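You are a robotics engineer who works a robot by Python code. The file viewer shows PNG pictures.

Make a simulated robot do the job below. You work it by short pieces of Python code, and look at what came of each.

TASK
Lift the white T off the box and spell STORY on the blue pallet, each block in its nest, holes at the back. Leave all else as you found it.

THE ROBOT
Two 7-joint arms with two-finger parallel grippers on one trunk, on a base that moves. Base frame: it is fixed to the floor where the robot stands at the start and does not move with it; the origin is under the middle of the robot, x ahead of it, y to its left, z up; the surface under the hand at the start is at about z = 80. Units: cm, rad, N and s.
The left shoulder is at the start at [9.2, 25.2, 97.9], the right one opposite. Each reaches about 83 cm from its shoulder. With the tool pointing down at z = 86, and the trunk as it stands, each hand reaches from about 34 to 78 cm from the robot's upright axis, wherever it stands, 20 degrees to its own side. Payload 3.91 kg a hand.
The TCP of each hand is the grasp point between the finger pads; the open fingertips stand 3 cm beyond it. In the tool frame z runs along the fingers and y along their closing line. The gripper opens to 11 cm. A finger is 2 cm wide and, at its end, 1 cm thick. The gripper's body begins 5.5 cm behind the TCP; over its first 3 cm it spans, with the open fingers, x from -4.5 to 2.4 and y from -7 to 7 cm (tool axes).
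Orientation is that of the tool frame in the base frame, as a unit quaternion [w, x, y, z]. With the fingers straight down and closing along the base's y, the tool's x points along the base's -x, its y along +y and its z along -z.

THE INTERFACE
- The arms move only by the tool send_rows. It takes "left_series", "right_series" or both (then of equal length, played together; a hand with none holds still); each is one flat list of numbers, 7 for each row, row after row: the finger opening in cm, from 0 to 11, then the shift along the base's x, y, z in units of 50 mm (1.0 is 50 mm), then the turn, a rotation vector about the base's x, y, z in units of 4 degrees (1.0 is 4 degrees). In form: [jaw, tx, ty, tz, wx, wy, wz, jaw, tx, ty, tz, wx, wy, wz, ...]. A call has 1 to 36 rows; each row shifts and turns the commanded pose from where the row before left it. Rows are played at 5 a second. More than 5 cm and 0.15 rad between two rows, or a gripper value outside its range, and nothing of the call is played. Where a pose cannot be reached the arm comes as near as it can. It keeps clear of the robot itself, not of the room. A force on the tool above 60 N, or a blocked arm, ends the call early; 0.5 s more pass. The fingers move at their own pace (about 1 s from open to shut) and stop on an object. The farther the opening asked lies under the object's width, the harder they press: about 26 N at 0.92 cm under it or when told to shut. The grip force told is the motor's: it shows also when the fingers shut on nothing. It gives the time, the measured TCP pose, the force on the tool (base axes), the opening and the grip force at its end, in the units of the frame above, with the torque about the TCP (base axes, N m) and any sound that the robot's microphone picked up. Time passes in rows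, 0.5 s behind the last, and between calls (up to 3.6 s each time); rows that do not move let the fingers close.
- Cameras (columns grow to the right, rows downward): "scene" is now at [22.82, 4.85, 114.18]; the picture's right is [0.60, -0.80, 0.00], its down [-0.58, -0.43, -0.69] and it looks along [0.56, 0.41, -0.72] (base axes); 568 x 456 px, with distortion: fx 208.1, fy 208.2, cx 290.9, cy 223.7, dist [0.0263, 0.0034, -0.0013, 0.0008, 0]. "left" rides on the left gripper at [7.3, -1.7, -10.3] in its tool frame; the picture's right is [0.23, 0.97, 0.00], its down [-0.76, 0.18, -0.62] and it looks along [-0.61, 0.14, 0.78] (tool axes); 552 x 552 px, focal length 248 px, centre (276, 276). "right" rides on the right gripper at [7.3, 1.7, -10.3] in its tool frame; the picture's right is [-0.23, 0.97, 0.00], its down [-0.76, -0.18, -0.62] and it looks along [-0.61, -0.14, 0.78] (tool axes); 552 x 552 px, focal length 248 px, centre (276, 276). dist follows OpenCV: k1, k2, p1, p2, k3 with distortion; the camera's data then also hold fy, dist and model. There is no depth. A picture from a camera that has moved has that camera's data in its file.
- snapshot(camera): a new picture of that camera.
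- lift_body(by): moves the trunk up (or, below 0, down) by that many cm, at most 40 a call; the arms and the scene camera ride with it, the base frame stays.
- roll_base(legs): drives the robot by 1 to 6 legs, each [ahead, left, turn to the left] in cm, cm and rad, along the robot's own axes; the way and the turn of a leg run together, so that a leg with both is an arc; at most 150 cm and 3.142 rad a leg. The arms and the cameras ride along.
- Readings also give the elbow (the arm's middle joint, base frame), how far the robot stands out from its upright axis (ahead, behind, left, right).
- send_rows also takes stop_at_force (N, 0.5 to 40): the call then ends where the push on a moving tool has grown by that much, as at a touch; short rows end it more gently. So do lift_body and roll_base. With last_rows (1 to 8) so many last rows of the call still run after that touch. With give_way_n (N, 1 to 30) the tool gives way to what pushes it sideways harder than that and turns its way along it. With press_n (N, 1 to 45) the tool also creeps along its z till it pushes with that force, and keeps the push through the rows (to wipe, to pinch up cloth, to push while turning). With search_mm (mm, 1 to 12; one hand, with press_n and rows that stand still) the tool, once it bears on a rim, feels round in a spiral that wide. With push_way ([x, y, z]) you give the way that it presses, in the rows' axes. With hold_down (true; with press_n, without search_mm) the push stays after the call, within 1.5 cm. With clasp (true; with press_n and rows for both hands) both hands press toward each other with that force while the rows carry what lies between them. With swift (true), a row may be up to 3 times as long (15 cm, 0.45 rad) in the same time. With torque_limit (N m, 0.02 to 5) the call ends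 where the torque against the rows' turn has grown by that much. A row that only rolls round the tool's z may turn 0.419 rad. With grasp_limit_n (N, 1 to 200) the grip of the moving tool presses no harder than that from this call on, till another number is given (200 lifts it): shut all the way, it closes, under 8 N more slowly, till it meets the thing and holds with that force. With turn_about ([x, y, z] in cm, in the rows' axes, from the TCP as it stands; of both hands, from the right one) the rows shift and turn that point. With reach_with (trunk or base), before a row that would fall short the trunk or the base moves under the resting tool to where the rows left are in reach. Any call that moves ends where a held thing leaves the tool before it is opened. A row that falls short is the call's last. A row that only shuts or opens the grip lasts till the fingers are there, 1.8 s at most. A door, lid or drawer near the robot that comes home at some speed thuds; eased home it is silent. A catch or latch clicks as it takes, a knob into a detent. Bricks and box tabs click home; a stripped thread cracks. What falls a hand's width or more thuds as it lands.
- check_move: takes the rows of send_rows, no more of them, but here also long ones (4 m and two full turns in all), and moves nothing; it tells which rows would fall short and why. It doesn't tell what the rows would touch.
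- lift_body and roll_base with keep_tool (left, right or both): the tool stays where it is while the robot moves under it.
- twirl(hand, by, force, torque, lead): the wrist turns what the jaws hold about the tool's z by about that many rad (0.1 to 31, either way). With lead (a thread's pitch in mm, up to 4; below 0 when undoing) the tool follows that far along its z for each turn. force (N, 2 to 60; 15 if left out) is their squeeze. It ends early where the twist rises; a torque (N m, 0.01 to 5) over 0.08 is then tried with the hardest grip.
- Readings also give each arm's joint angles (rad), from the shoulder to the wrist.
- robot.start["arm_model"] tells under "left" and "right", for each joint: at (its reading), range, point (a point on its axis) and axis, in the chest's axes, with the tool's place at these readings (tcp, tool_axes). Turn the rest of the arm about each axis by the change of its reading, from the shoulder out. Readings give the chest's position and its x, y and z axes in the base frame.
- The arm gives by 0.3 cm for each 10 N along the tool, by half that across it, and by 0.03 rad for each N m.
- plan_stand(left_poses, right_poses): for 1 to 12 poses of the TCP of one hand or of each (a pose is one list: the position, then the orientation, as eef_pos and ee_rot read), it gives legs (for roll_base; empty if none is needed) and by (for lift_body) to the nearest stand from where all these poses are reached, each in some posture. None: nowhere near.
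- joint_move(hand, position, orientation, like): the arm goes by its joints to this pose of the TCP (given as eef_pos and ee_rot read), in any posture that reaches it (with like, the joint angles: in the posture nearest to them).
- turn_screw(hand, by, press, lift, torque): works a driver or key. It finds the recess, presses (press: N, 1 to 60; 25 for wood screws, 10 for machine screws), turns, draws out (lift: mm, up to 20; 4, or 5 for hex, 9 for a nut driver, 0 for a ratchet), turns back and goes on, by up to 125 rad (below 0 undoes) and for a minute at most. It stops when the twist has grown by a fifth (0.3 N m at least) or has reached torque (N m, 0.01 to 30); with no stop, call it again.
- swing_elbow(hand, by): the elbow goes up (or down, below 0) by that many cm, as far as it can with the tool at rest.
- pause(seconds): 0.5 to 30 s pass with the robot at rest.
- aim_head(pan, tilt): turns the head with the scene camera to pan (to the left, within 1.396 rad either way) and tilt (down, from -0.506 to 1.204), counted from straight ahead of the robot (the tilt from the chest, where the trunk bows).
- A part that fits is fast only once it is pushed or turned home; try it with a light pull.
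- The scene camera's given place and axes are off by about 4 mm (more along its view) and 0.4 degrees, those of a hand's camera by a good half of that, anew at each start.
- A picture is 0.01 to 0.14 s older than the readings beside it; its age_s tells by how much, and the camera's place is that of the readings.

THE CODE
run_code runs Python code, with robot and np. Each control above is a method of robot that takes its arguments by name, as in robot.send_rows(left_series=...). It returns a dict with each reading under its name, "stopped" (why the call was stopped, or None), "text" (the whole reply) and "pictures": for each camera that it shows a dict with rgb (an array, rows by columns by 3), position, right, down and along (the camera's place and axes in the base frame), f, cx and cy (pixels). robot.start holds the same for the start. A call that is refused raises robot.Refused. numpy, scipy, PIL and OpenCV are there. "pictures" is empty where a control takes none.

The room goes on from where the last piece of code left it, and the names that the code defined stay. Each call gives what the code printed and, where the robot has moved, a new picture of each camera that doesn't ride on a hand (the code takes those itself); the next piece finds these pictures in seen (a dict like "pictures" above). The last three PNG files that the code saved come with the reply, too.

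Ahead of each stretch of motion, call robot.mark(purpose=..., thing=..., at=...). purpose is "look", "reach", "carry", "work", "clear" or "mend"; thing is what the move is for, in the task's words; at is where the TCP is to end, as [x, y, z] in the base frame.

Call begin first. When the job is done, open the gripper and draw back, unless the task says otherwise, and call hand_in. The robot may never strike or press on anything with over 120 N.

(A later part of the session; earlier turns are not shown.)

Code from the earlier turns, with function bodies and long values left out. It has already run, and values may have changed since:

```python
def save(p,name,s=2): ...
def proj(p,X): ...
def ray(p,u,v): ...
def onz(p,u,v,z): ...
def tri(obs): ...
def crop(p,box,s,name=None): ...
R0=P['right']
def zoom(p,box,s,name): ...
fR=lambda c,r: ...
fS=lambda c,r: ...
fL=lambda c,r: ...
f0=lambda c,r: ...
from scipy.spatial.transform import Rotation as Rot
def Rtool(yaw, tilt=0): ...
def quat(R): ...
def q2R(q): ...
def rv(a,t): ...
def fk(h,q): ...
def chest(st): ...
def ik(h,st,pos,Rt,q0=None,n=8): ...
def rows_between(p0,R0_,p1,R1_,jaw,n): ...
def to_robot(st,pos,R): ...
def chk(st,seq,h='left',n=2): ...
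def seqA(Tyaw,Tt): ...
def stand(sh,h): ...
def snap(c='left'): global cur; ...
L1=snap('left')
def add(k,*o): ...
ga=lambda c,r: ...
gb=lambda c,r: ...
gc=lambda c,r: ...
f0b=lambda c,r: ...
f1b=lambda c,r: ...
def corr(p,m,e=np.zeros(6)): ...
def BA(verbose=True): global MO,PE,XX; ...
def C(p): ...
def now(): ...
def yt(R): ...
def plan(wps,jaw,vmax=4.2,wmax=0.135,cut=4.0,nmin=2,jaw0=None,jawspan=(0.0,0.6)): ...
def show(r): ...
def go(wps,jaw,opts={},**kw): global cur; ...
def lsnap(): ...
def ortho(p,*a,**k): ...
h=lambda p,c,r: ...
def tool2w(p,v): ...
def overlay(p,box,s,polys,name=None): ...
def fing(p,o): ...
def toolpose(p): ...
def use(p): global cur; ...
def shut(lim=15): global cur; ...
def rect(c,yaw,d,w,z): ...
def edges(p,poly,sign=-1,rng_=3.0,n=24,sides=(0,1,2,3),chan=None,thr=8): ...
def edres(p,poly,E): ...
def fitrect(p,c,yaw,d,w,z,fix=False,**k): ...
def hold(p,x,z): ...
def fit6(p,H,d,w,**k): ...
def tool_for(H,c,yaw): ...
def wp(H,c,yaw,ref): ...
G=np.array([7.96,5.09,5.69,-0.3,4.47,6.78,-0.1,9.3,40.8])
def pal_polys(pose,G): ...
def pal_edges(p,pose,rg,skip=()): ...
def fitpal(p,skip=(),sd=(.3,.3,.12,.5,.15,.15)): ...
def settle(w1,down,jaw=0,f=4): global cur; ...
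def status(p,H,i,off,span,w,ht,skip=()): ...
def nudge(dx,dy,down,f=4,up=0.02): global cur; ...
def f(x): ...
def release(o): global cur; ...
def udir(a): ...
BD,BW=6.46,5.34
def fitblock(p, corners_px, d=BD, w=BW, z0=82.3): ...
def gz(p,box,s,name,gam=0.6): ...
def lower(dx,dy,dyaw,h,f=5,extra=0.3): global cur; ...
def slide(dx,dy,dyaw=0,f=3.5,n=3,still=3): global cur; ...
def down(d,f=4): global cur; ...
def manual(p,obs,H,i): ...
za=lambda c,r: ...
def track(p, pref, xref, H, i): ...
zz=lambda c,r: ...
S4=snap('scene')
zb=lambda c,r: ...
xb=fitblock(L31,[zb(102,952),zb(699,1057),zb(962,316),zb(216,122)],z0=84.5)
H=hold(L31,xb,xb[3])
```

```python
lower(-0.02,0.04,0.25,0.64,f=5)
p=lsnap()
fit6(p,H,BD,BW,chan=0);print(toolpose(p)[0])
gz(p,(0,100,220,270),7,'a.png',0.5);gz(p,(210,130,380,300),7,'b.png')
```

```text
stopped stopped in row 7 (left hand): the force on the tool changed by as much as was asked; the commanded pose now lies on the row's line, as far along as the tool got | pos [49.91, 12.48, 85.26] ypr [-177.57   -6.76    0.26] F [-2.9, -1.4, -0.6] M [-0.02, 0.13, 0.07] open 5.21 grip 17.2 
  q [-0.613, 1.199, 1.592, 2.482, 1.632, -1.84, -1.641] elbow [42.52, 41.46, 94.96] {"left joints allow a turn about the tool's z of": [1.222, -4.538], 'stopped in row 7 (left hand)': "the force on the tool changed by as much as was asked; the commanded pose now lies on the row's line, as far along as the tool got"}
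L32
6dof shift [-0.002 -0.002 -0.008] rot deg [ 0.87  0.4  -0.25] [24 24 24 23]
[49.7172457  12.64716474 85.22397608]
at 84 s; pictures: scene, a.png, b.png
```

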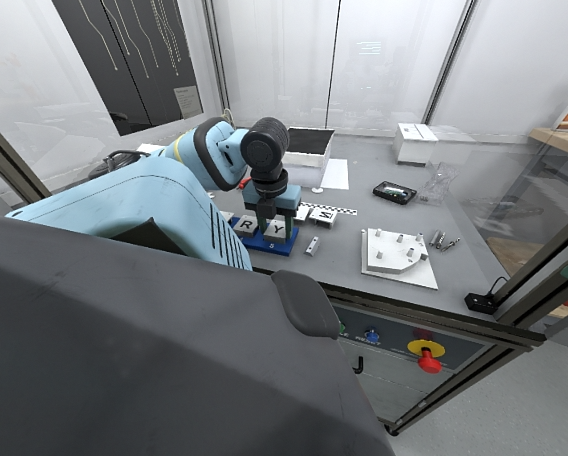

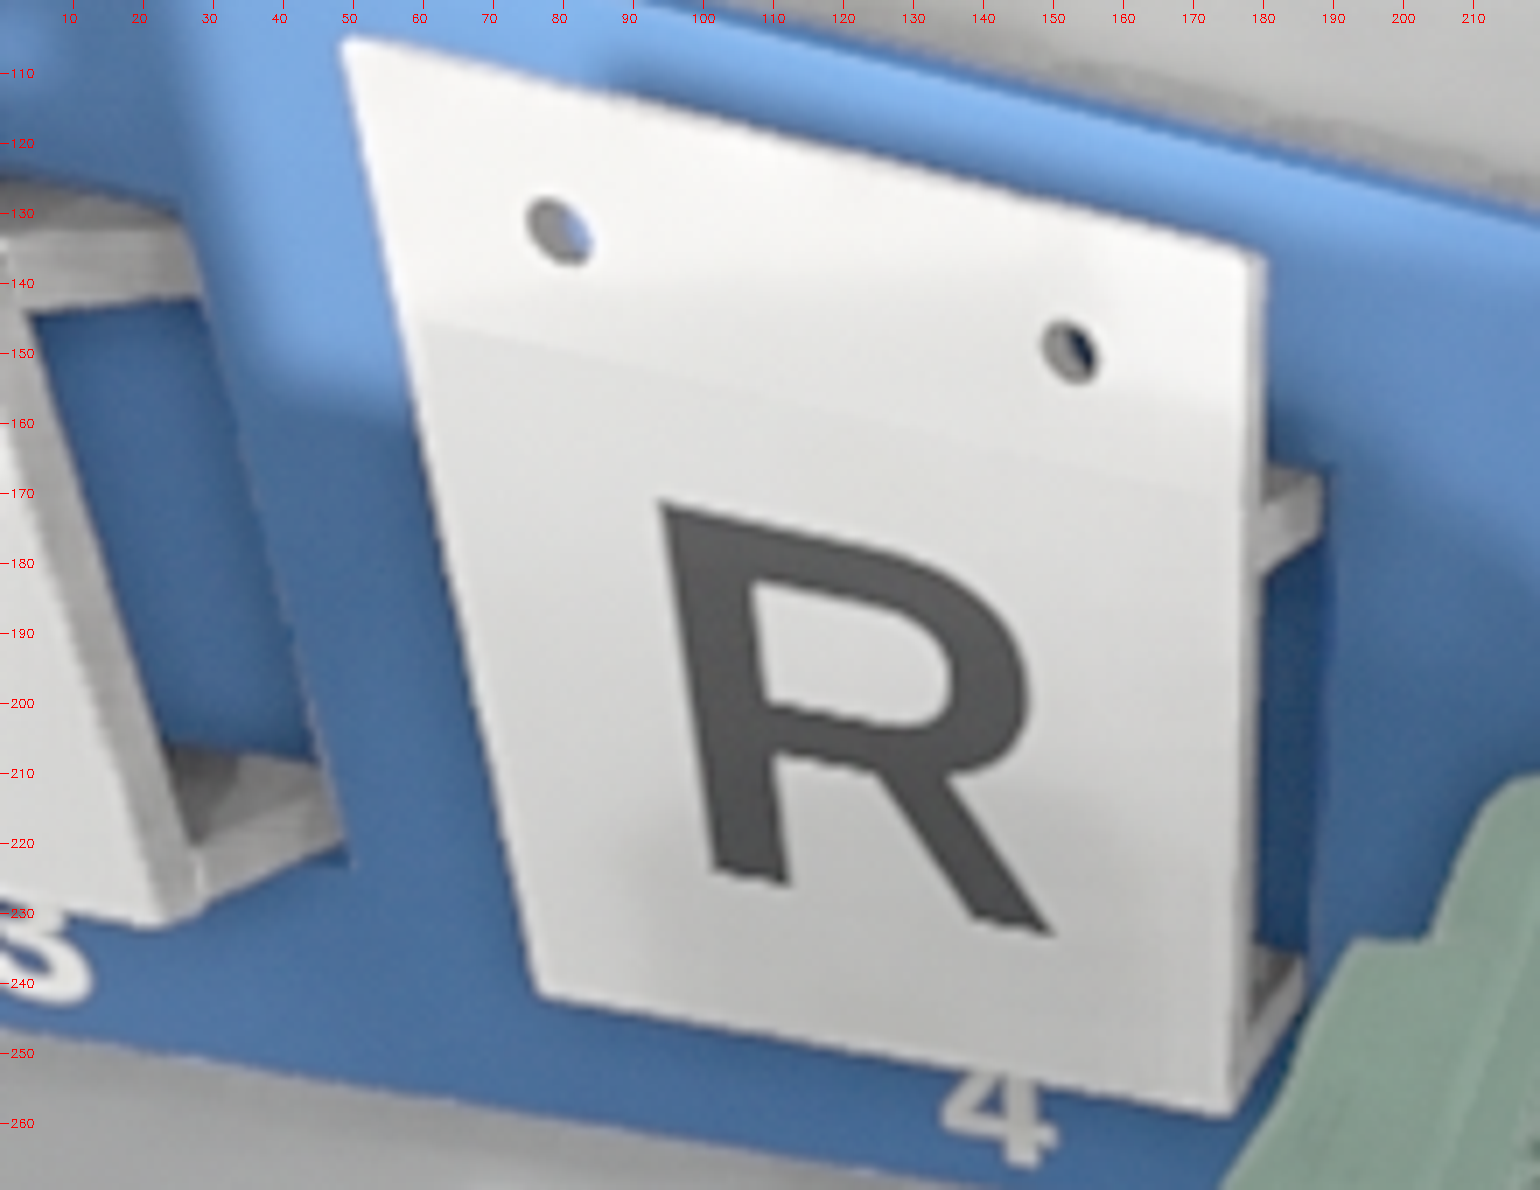

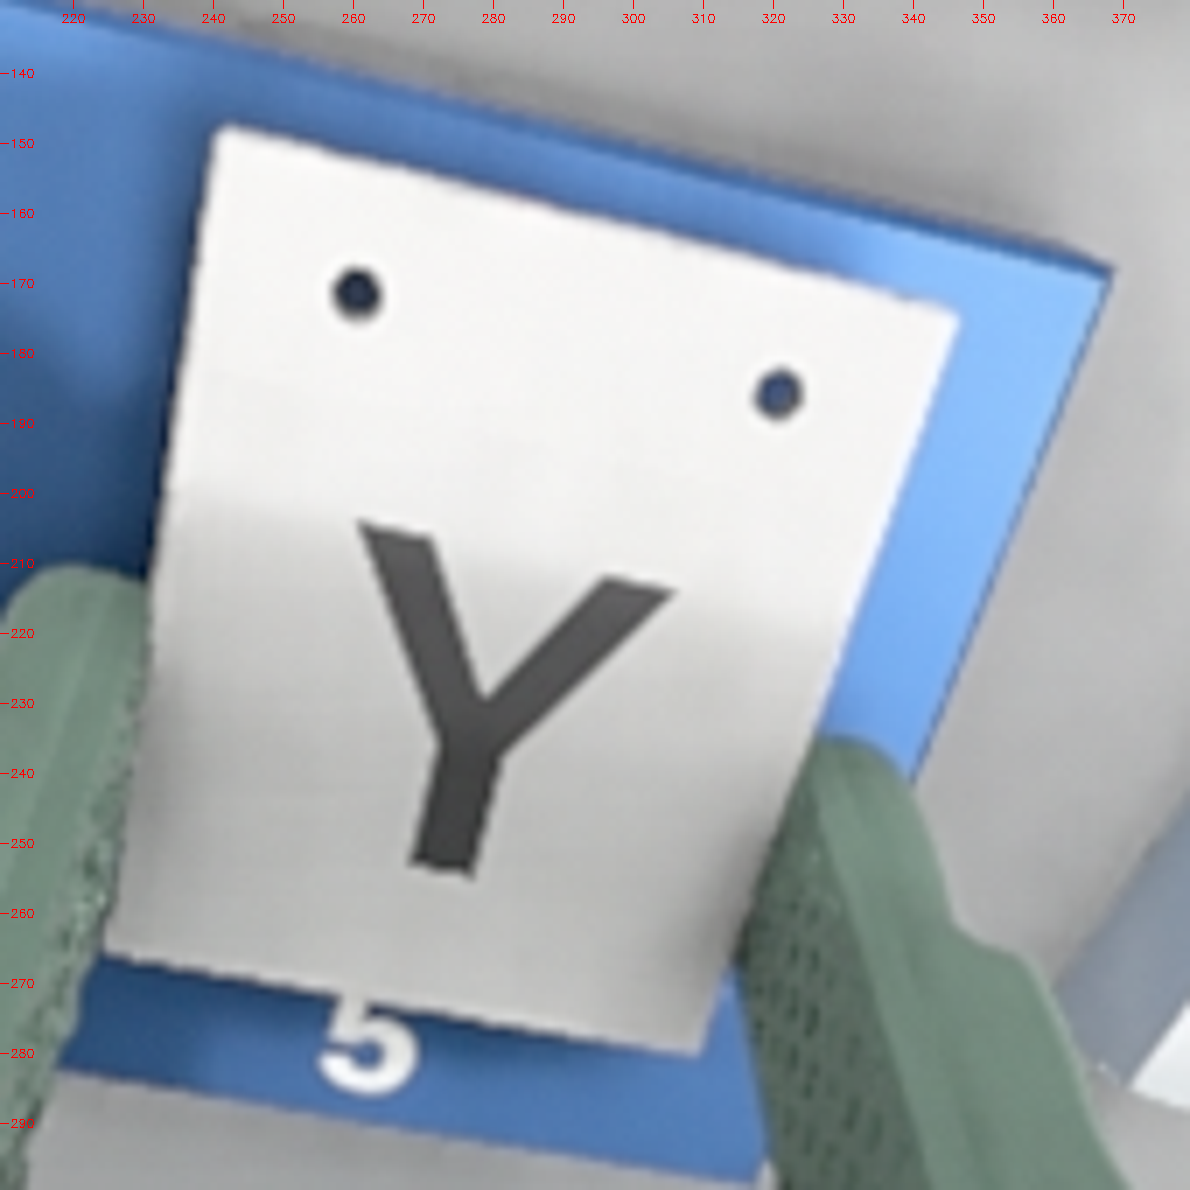

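```python
xp,d=manual(L32,[(3,'BR',za(182,211)),(3,'FR',za(354,868)),(4,'BR',za(1338,463)),(6,'FR',zb(755,1186)),(6,'BR',zb(1110,278))],H,5)
t,_=now()
wps=[(t+[0,0,5],-177.5,-6),([49,20,102],-177,0)]
print(robot.check_move(left_series=plan(wps,11,cut=2.2))['text'])
if d[2]<-0.55:
    robot.mark(purpose="clear",thing="block Y in nest 5",at=[49,20,102])
    release(6.3)
    go(wps,11,cut=2.2,jaw0=6.3,jawspan=(0.35,1.0),vmax=3.5)
    p=lsnap();save(p,'a.png',2)
    ortho(C(p),40,68,0,54,83.1,26,'b.png',grid=0)
    S5=snap('scene');S5['name']='S5';S5['cam']='scene';save(S5,'c.png',3)
```

```text
L32 [49.439 28.683 81.583  2.963  0.041 -0.141] [-0.1 -0.8  0.2  0.3  0.2  1.1 -0.4 -0.   0.  -0.6]
foot-nest [ 0.094 -0.054 -0.668] block ypr [ 2.87  0.22 -0.09]
left hand would fall short: row 6, 7 (row 6: joint 1, 6 at its end (1 is at the shoulder); short by 1.8 cm and 0.017 rad; another posture of the arm reaches the last pose; with reach_with the robot looks for a place from which the rows are in reach)
stopped None | pos [50.02, 12.61, 85.21] ypr [-177.45   -6.87    0.38] F [-0.4, 0.0, 0.9] M [-0.01, -0.01, -0.03] open 6.31 grip 0.0 
  q [-0.613, 1.199, 1.592, 2.478, 1.627, -1.841, -1.646] elbow [42.52, 41.46, 94.96] {'left_mean force': [-1.13, -0.11, 0.17], 'right_mean force': [0.31, -0.17, 0.37], "left joints allow a turn about the tool's z of": [1.222, -4.538]}
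NOT RUN left hand would fall short: row 6, 7, 8 (row 6: joint 1, 6 at its end (1 is at the shoulder); short by 0.6 cm and 0.0 rad; another posture of the arm reaches the last pose; with reach_with the robot looks for a place from which the rows are in reach)
L33
at 85 s; pictures: scene, a.png, b.png, c.png
```

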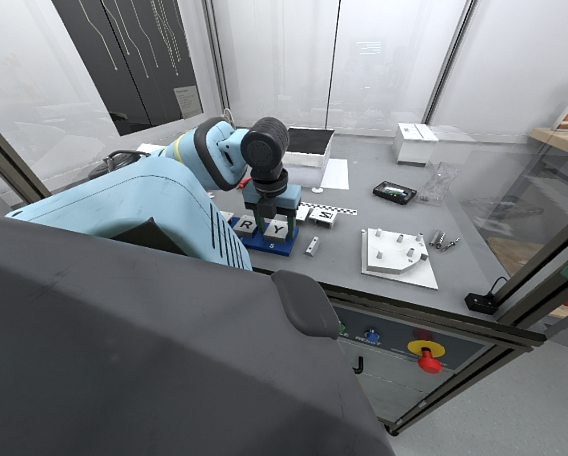

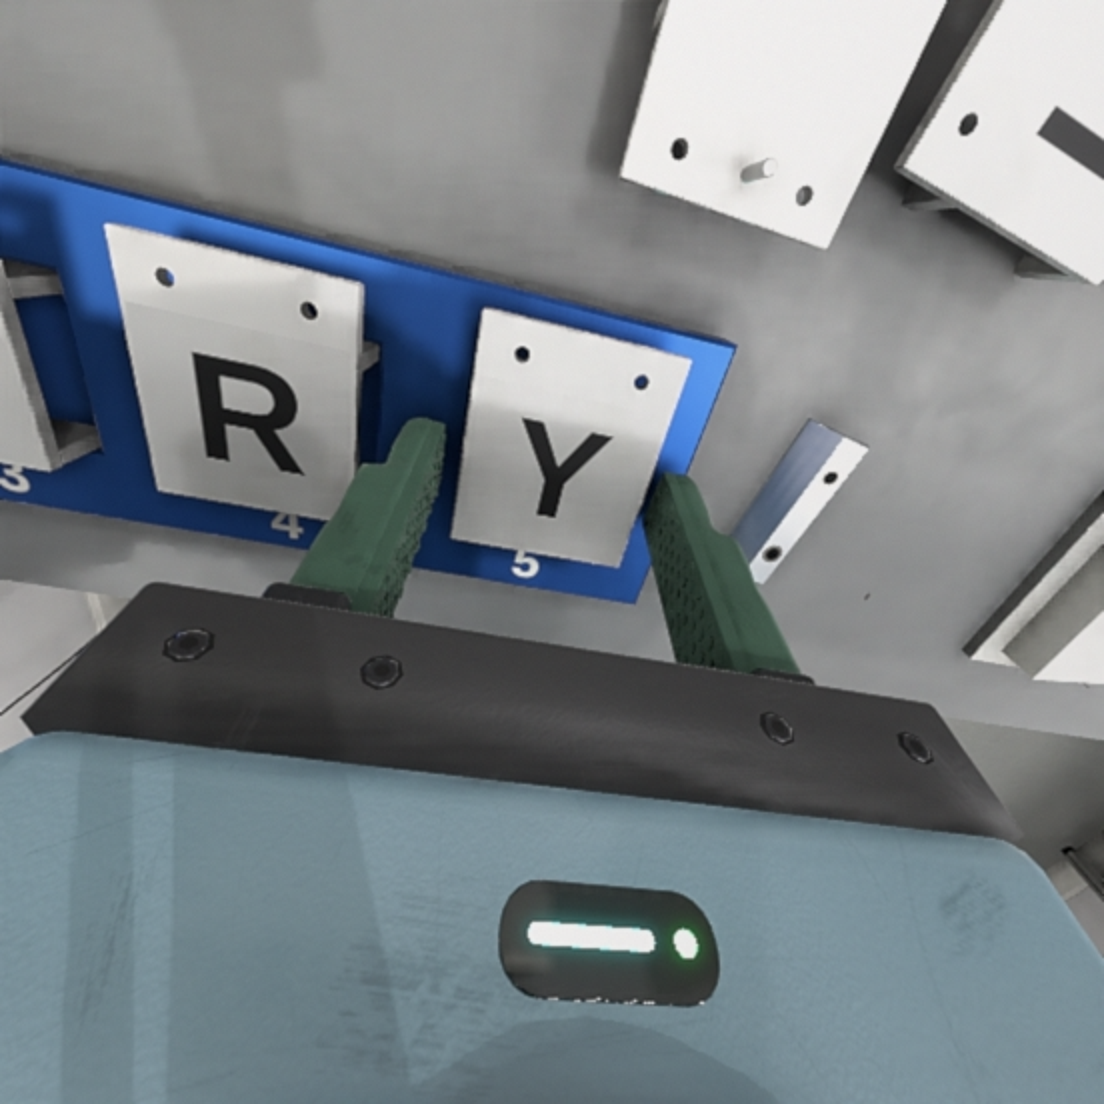

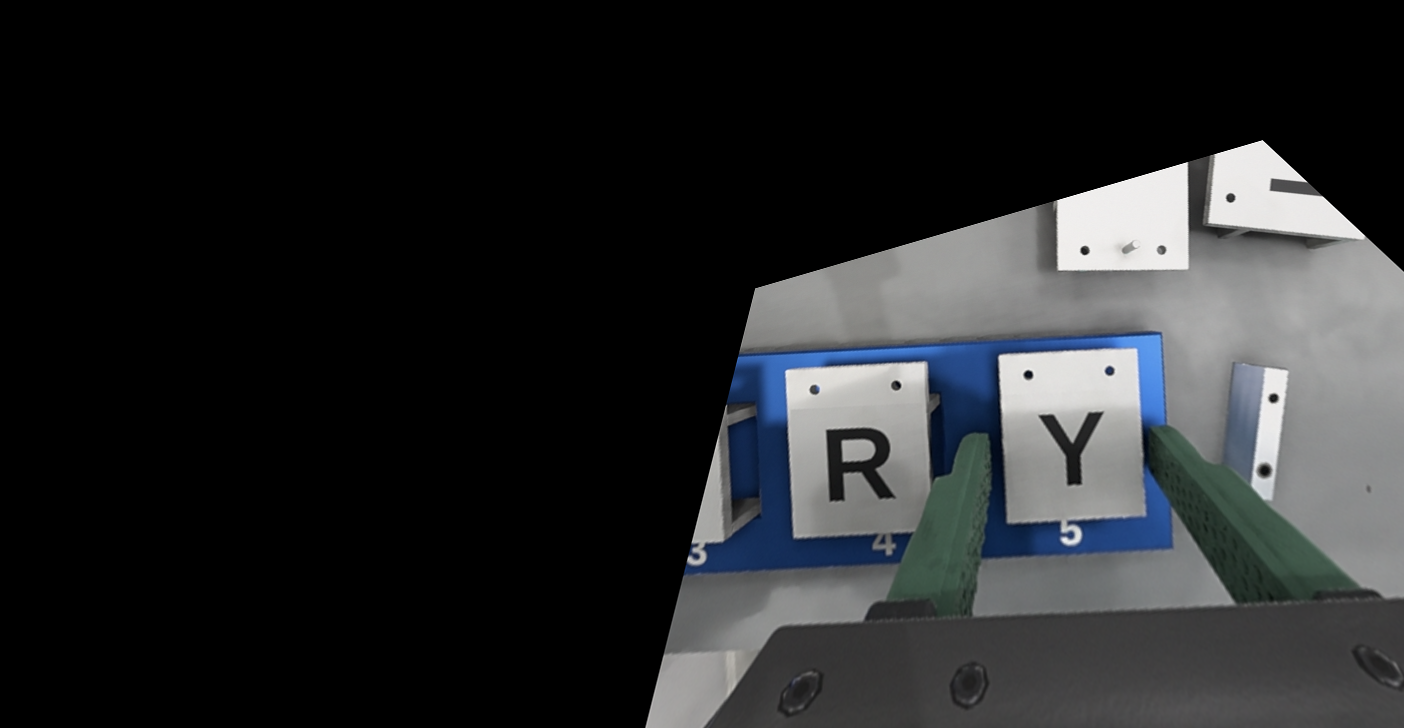

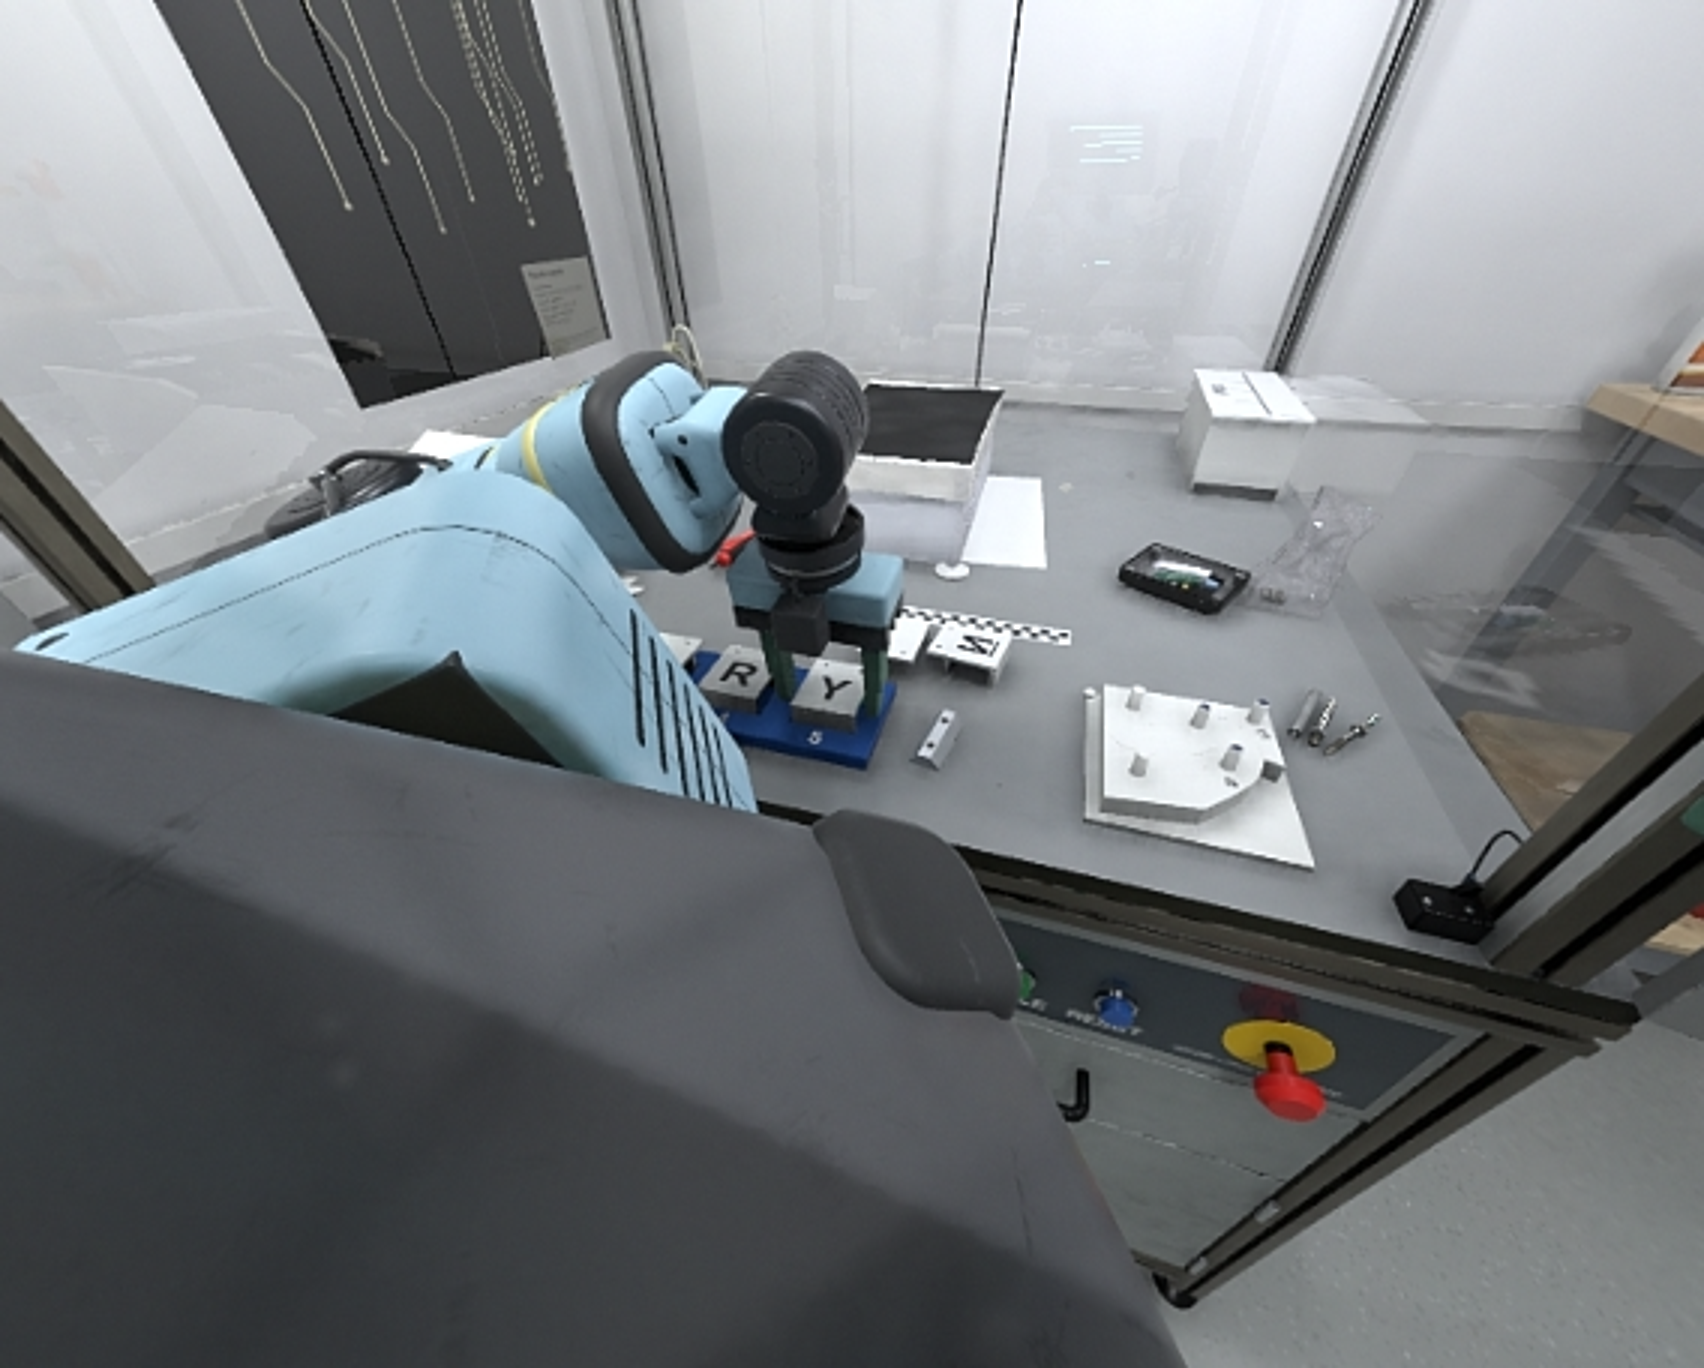

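```python
t,_=now();pick=None
for end,tl in [([53,24,101],-12),([55,24,101],-15),([55,20,100],-15),([55,16,100],-20)]:
    wps=[(t+[0,0,5],-177.5,-7),(end,-177,tl)]
    tx=robot.check_move(left_series=plan(wps,11,cut=2.2,vmax=3.5))['text'];print(end,tl,tx[:80])
    if 'every row' in tx: pick=wps;break
if pick:
    robot.mark(purpose="clear",thing="block Y in nest 5",at=pick[-1][0])
    go(pick,11,cut=2.2,jaw0=6.3,jawspan=(0.35,1.0),vmax=3.5)
    p=lsnap();save(p,'a.png',2)
    ortho(C(p),38,72,0,56,83.1,25,'b.png',grid=0)
    S5=snap('scene');S5['name']='S5';S5['cam']='scene';save(S5,'c.png',3)
```

```text
[53, 24, 101] -12 every row is in reach
9 rows stopped None | pos [53.02, 24.01, 100.92] ypr [-177.16  -11.84   -0.4 ] F [-0.4, 0.0, 0.1] M [-0.02, -0.03, 0.0] open 11.0 grip 0.1 
  q [-1.077, 0.986, 2.426, 2.152, 1.888, -2.016, -2.084] elbow [35.19, 45.67, 102.73] {"left joints allow a turn about the tool's z of": [0.873, -5.061]}
L34
at 87 s; pictures: scene, a.png, b.png, c.png
```

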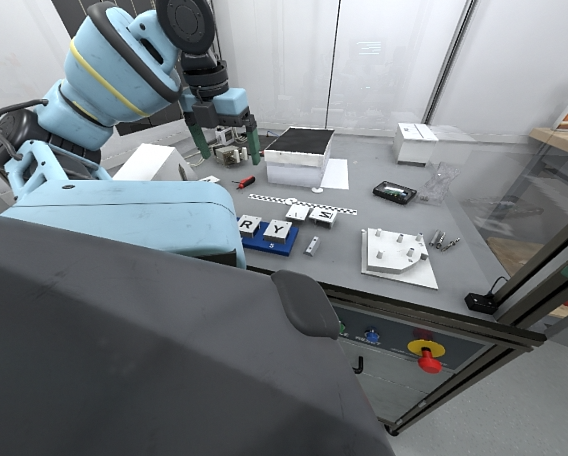

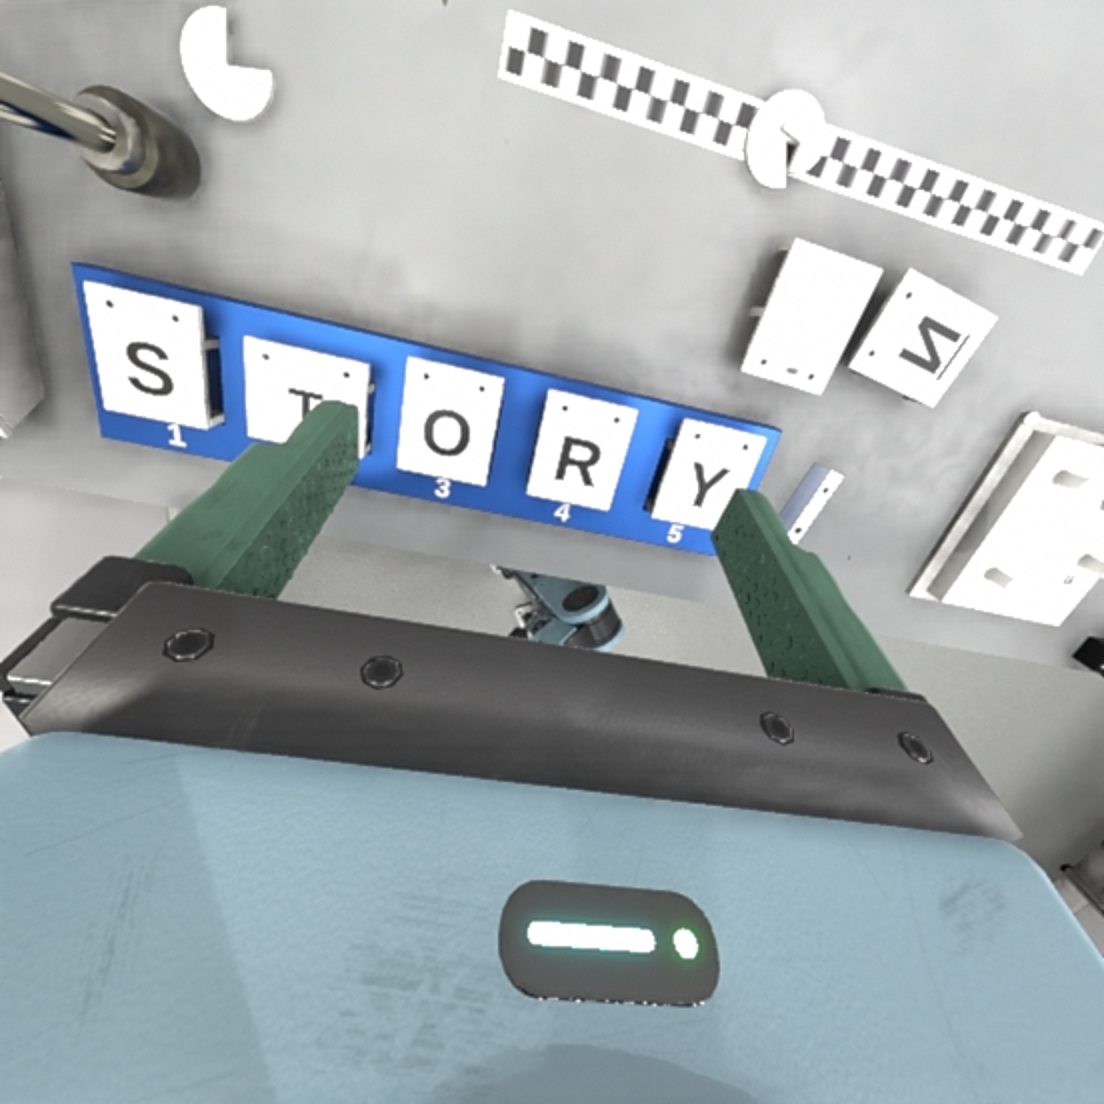

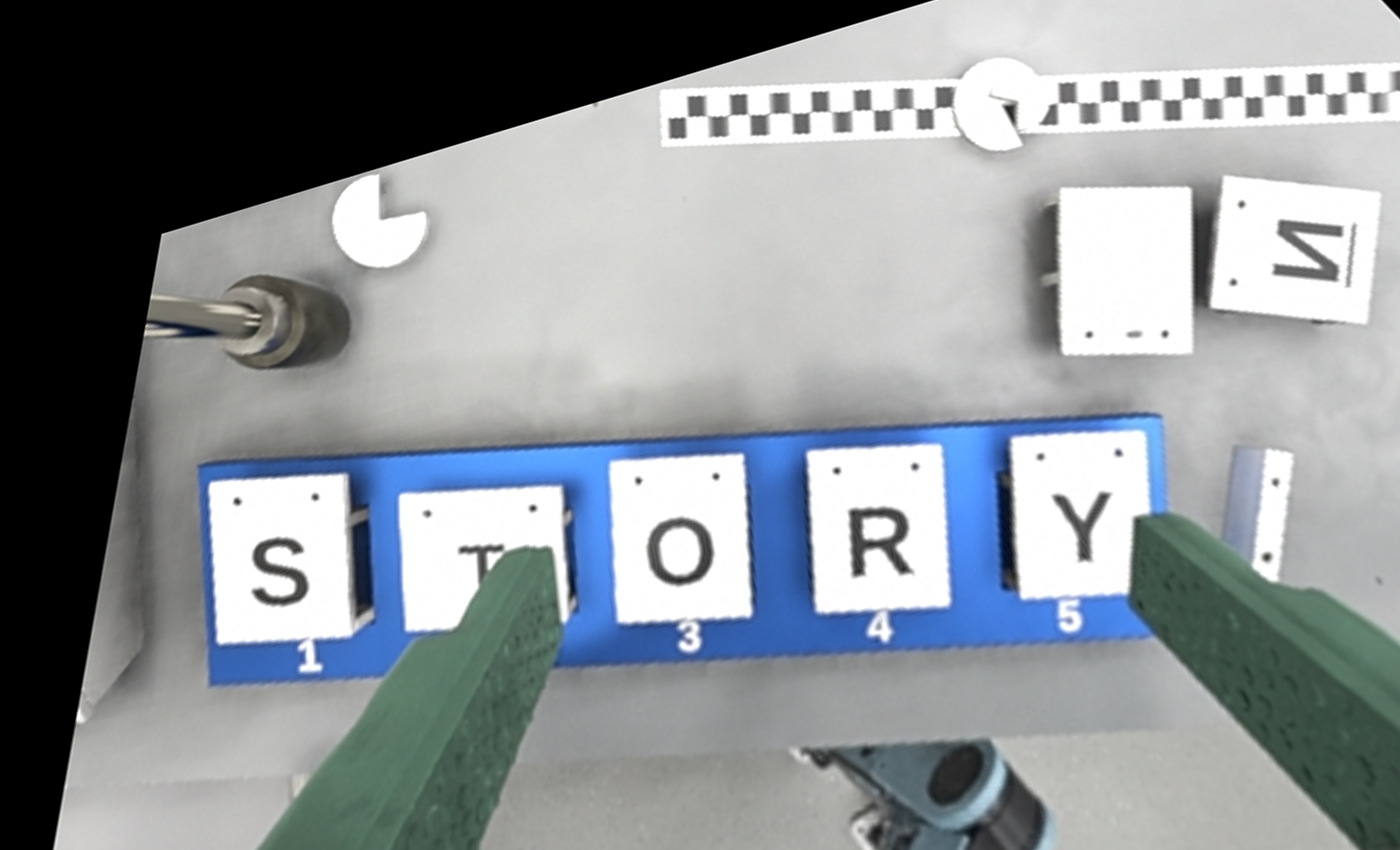

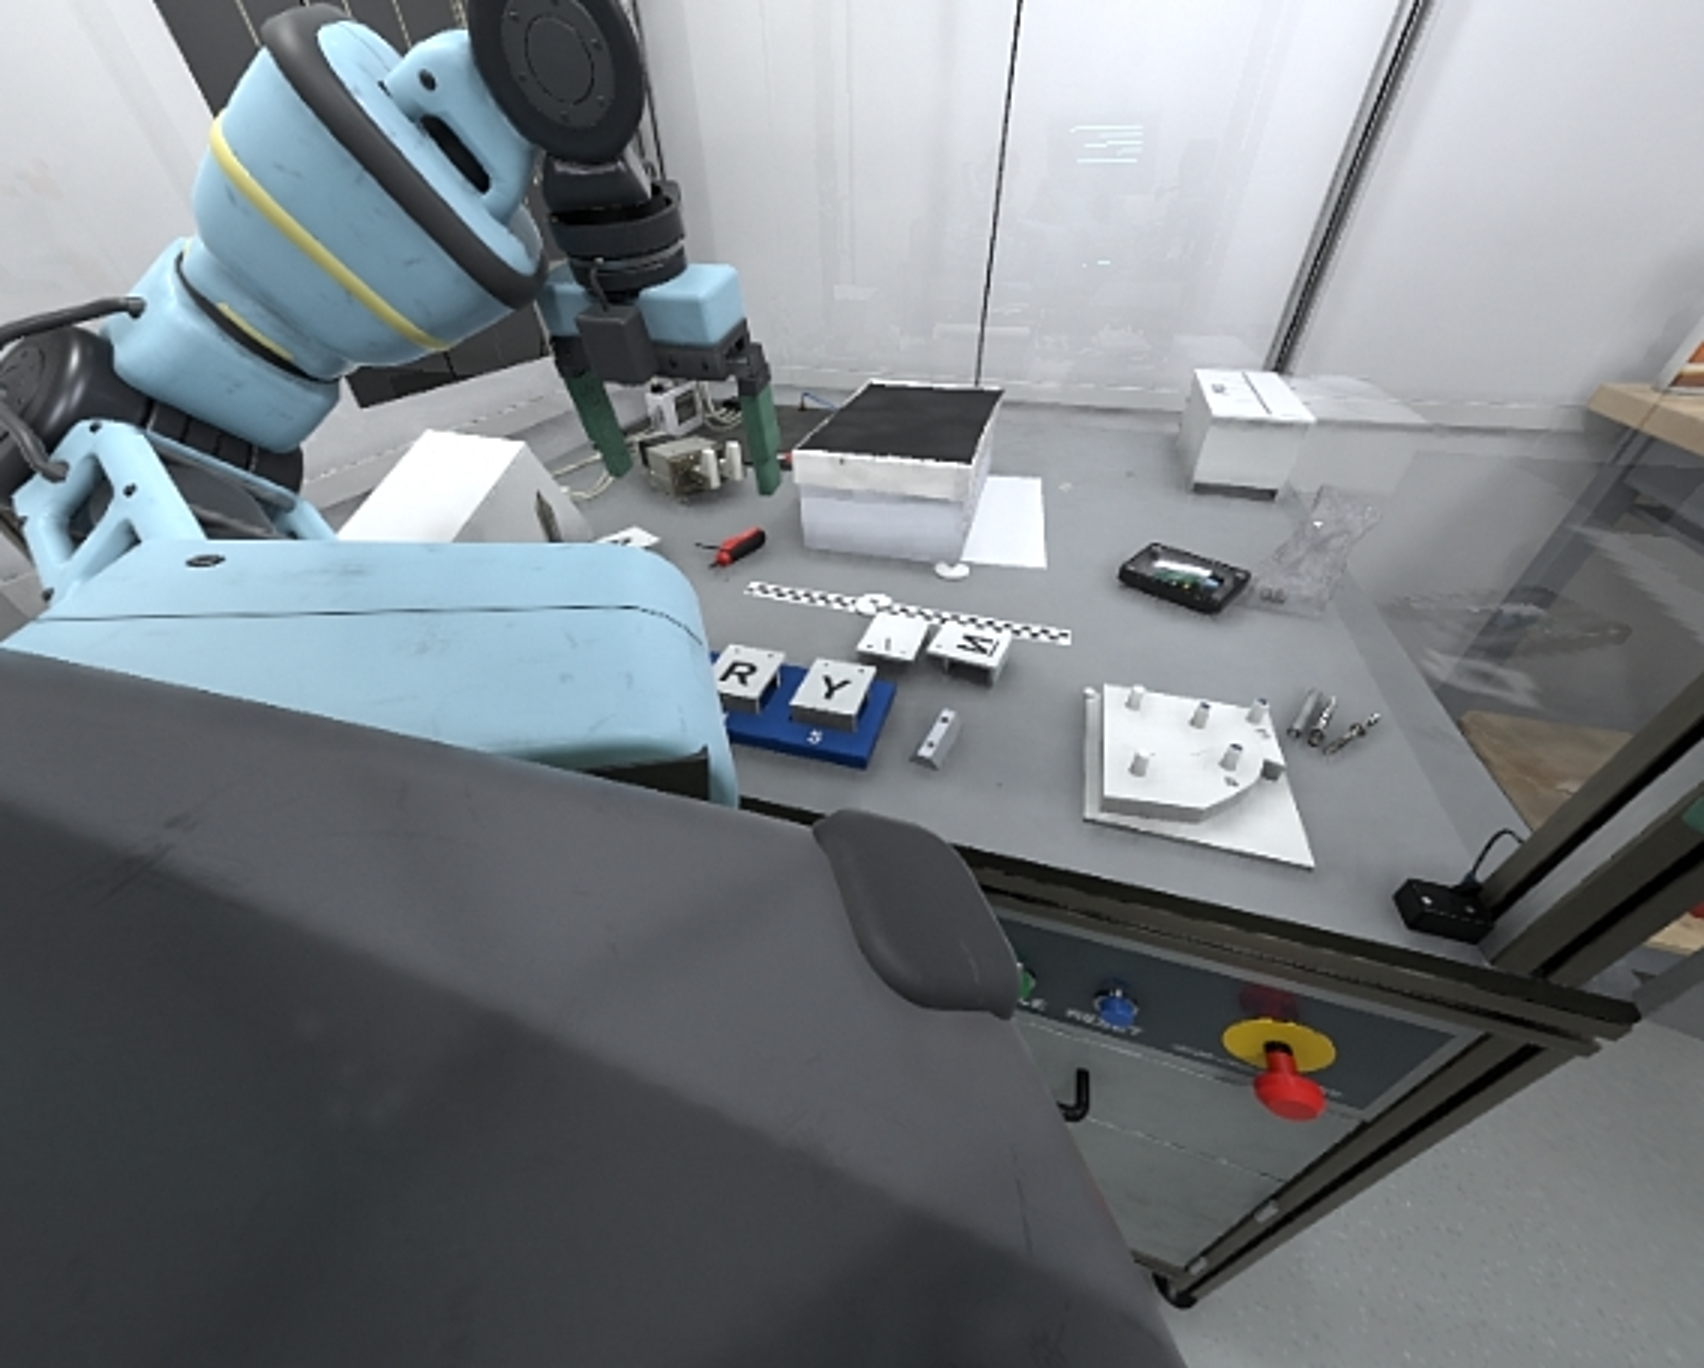

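Request:
hand_in()

```text
Handed in.
```

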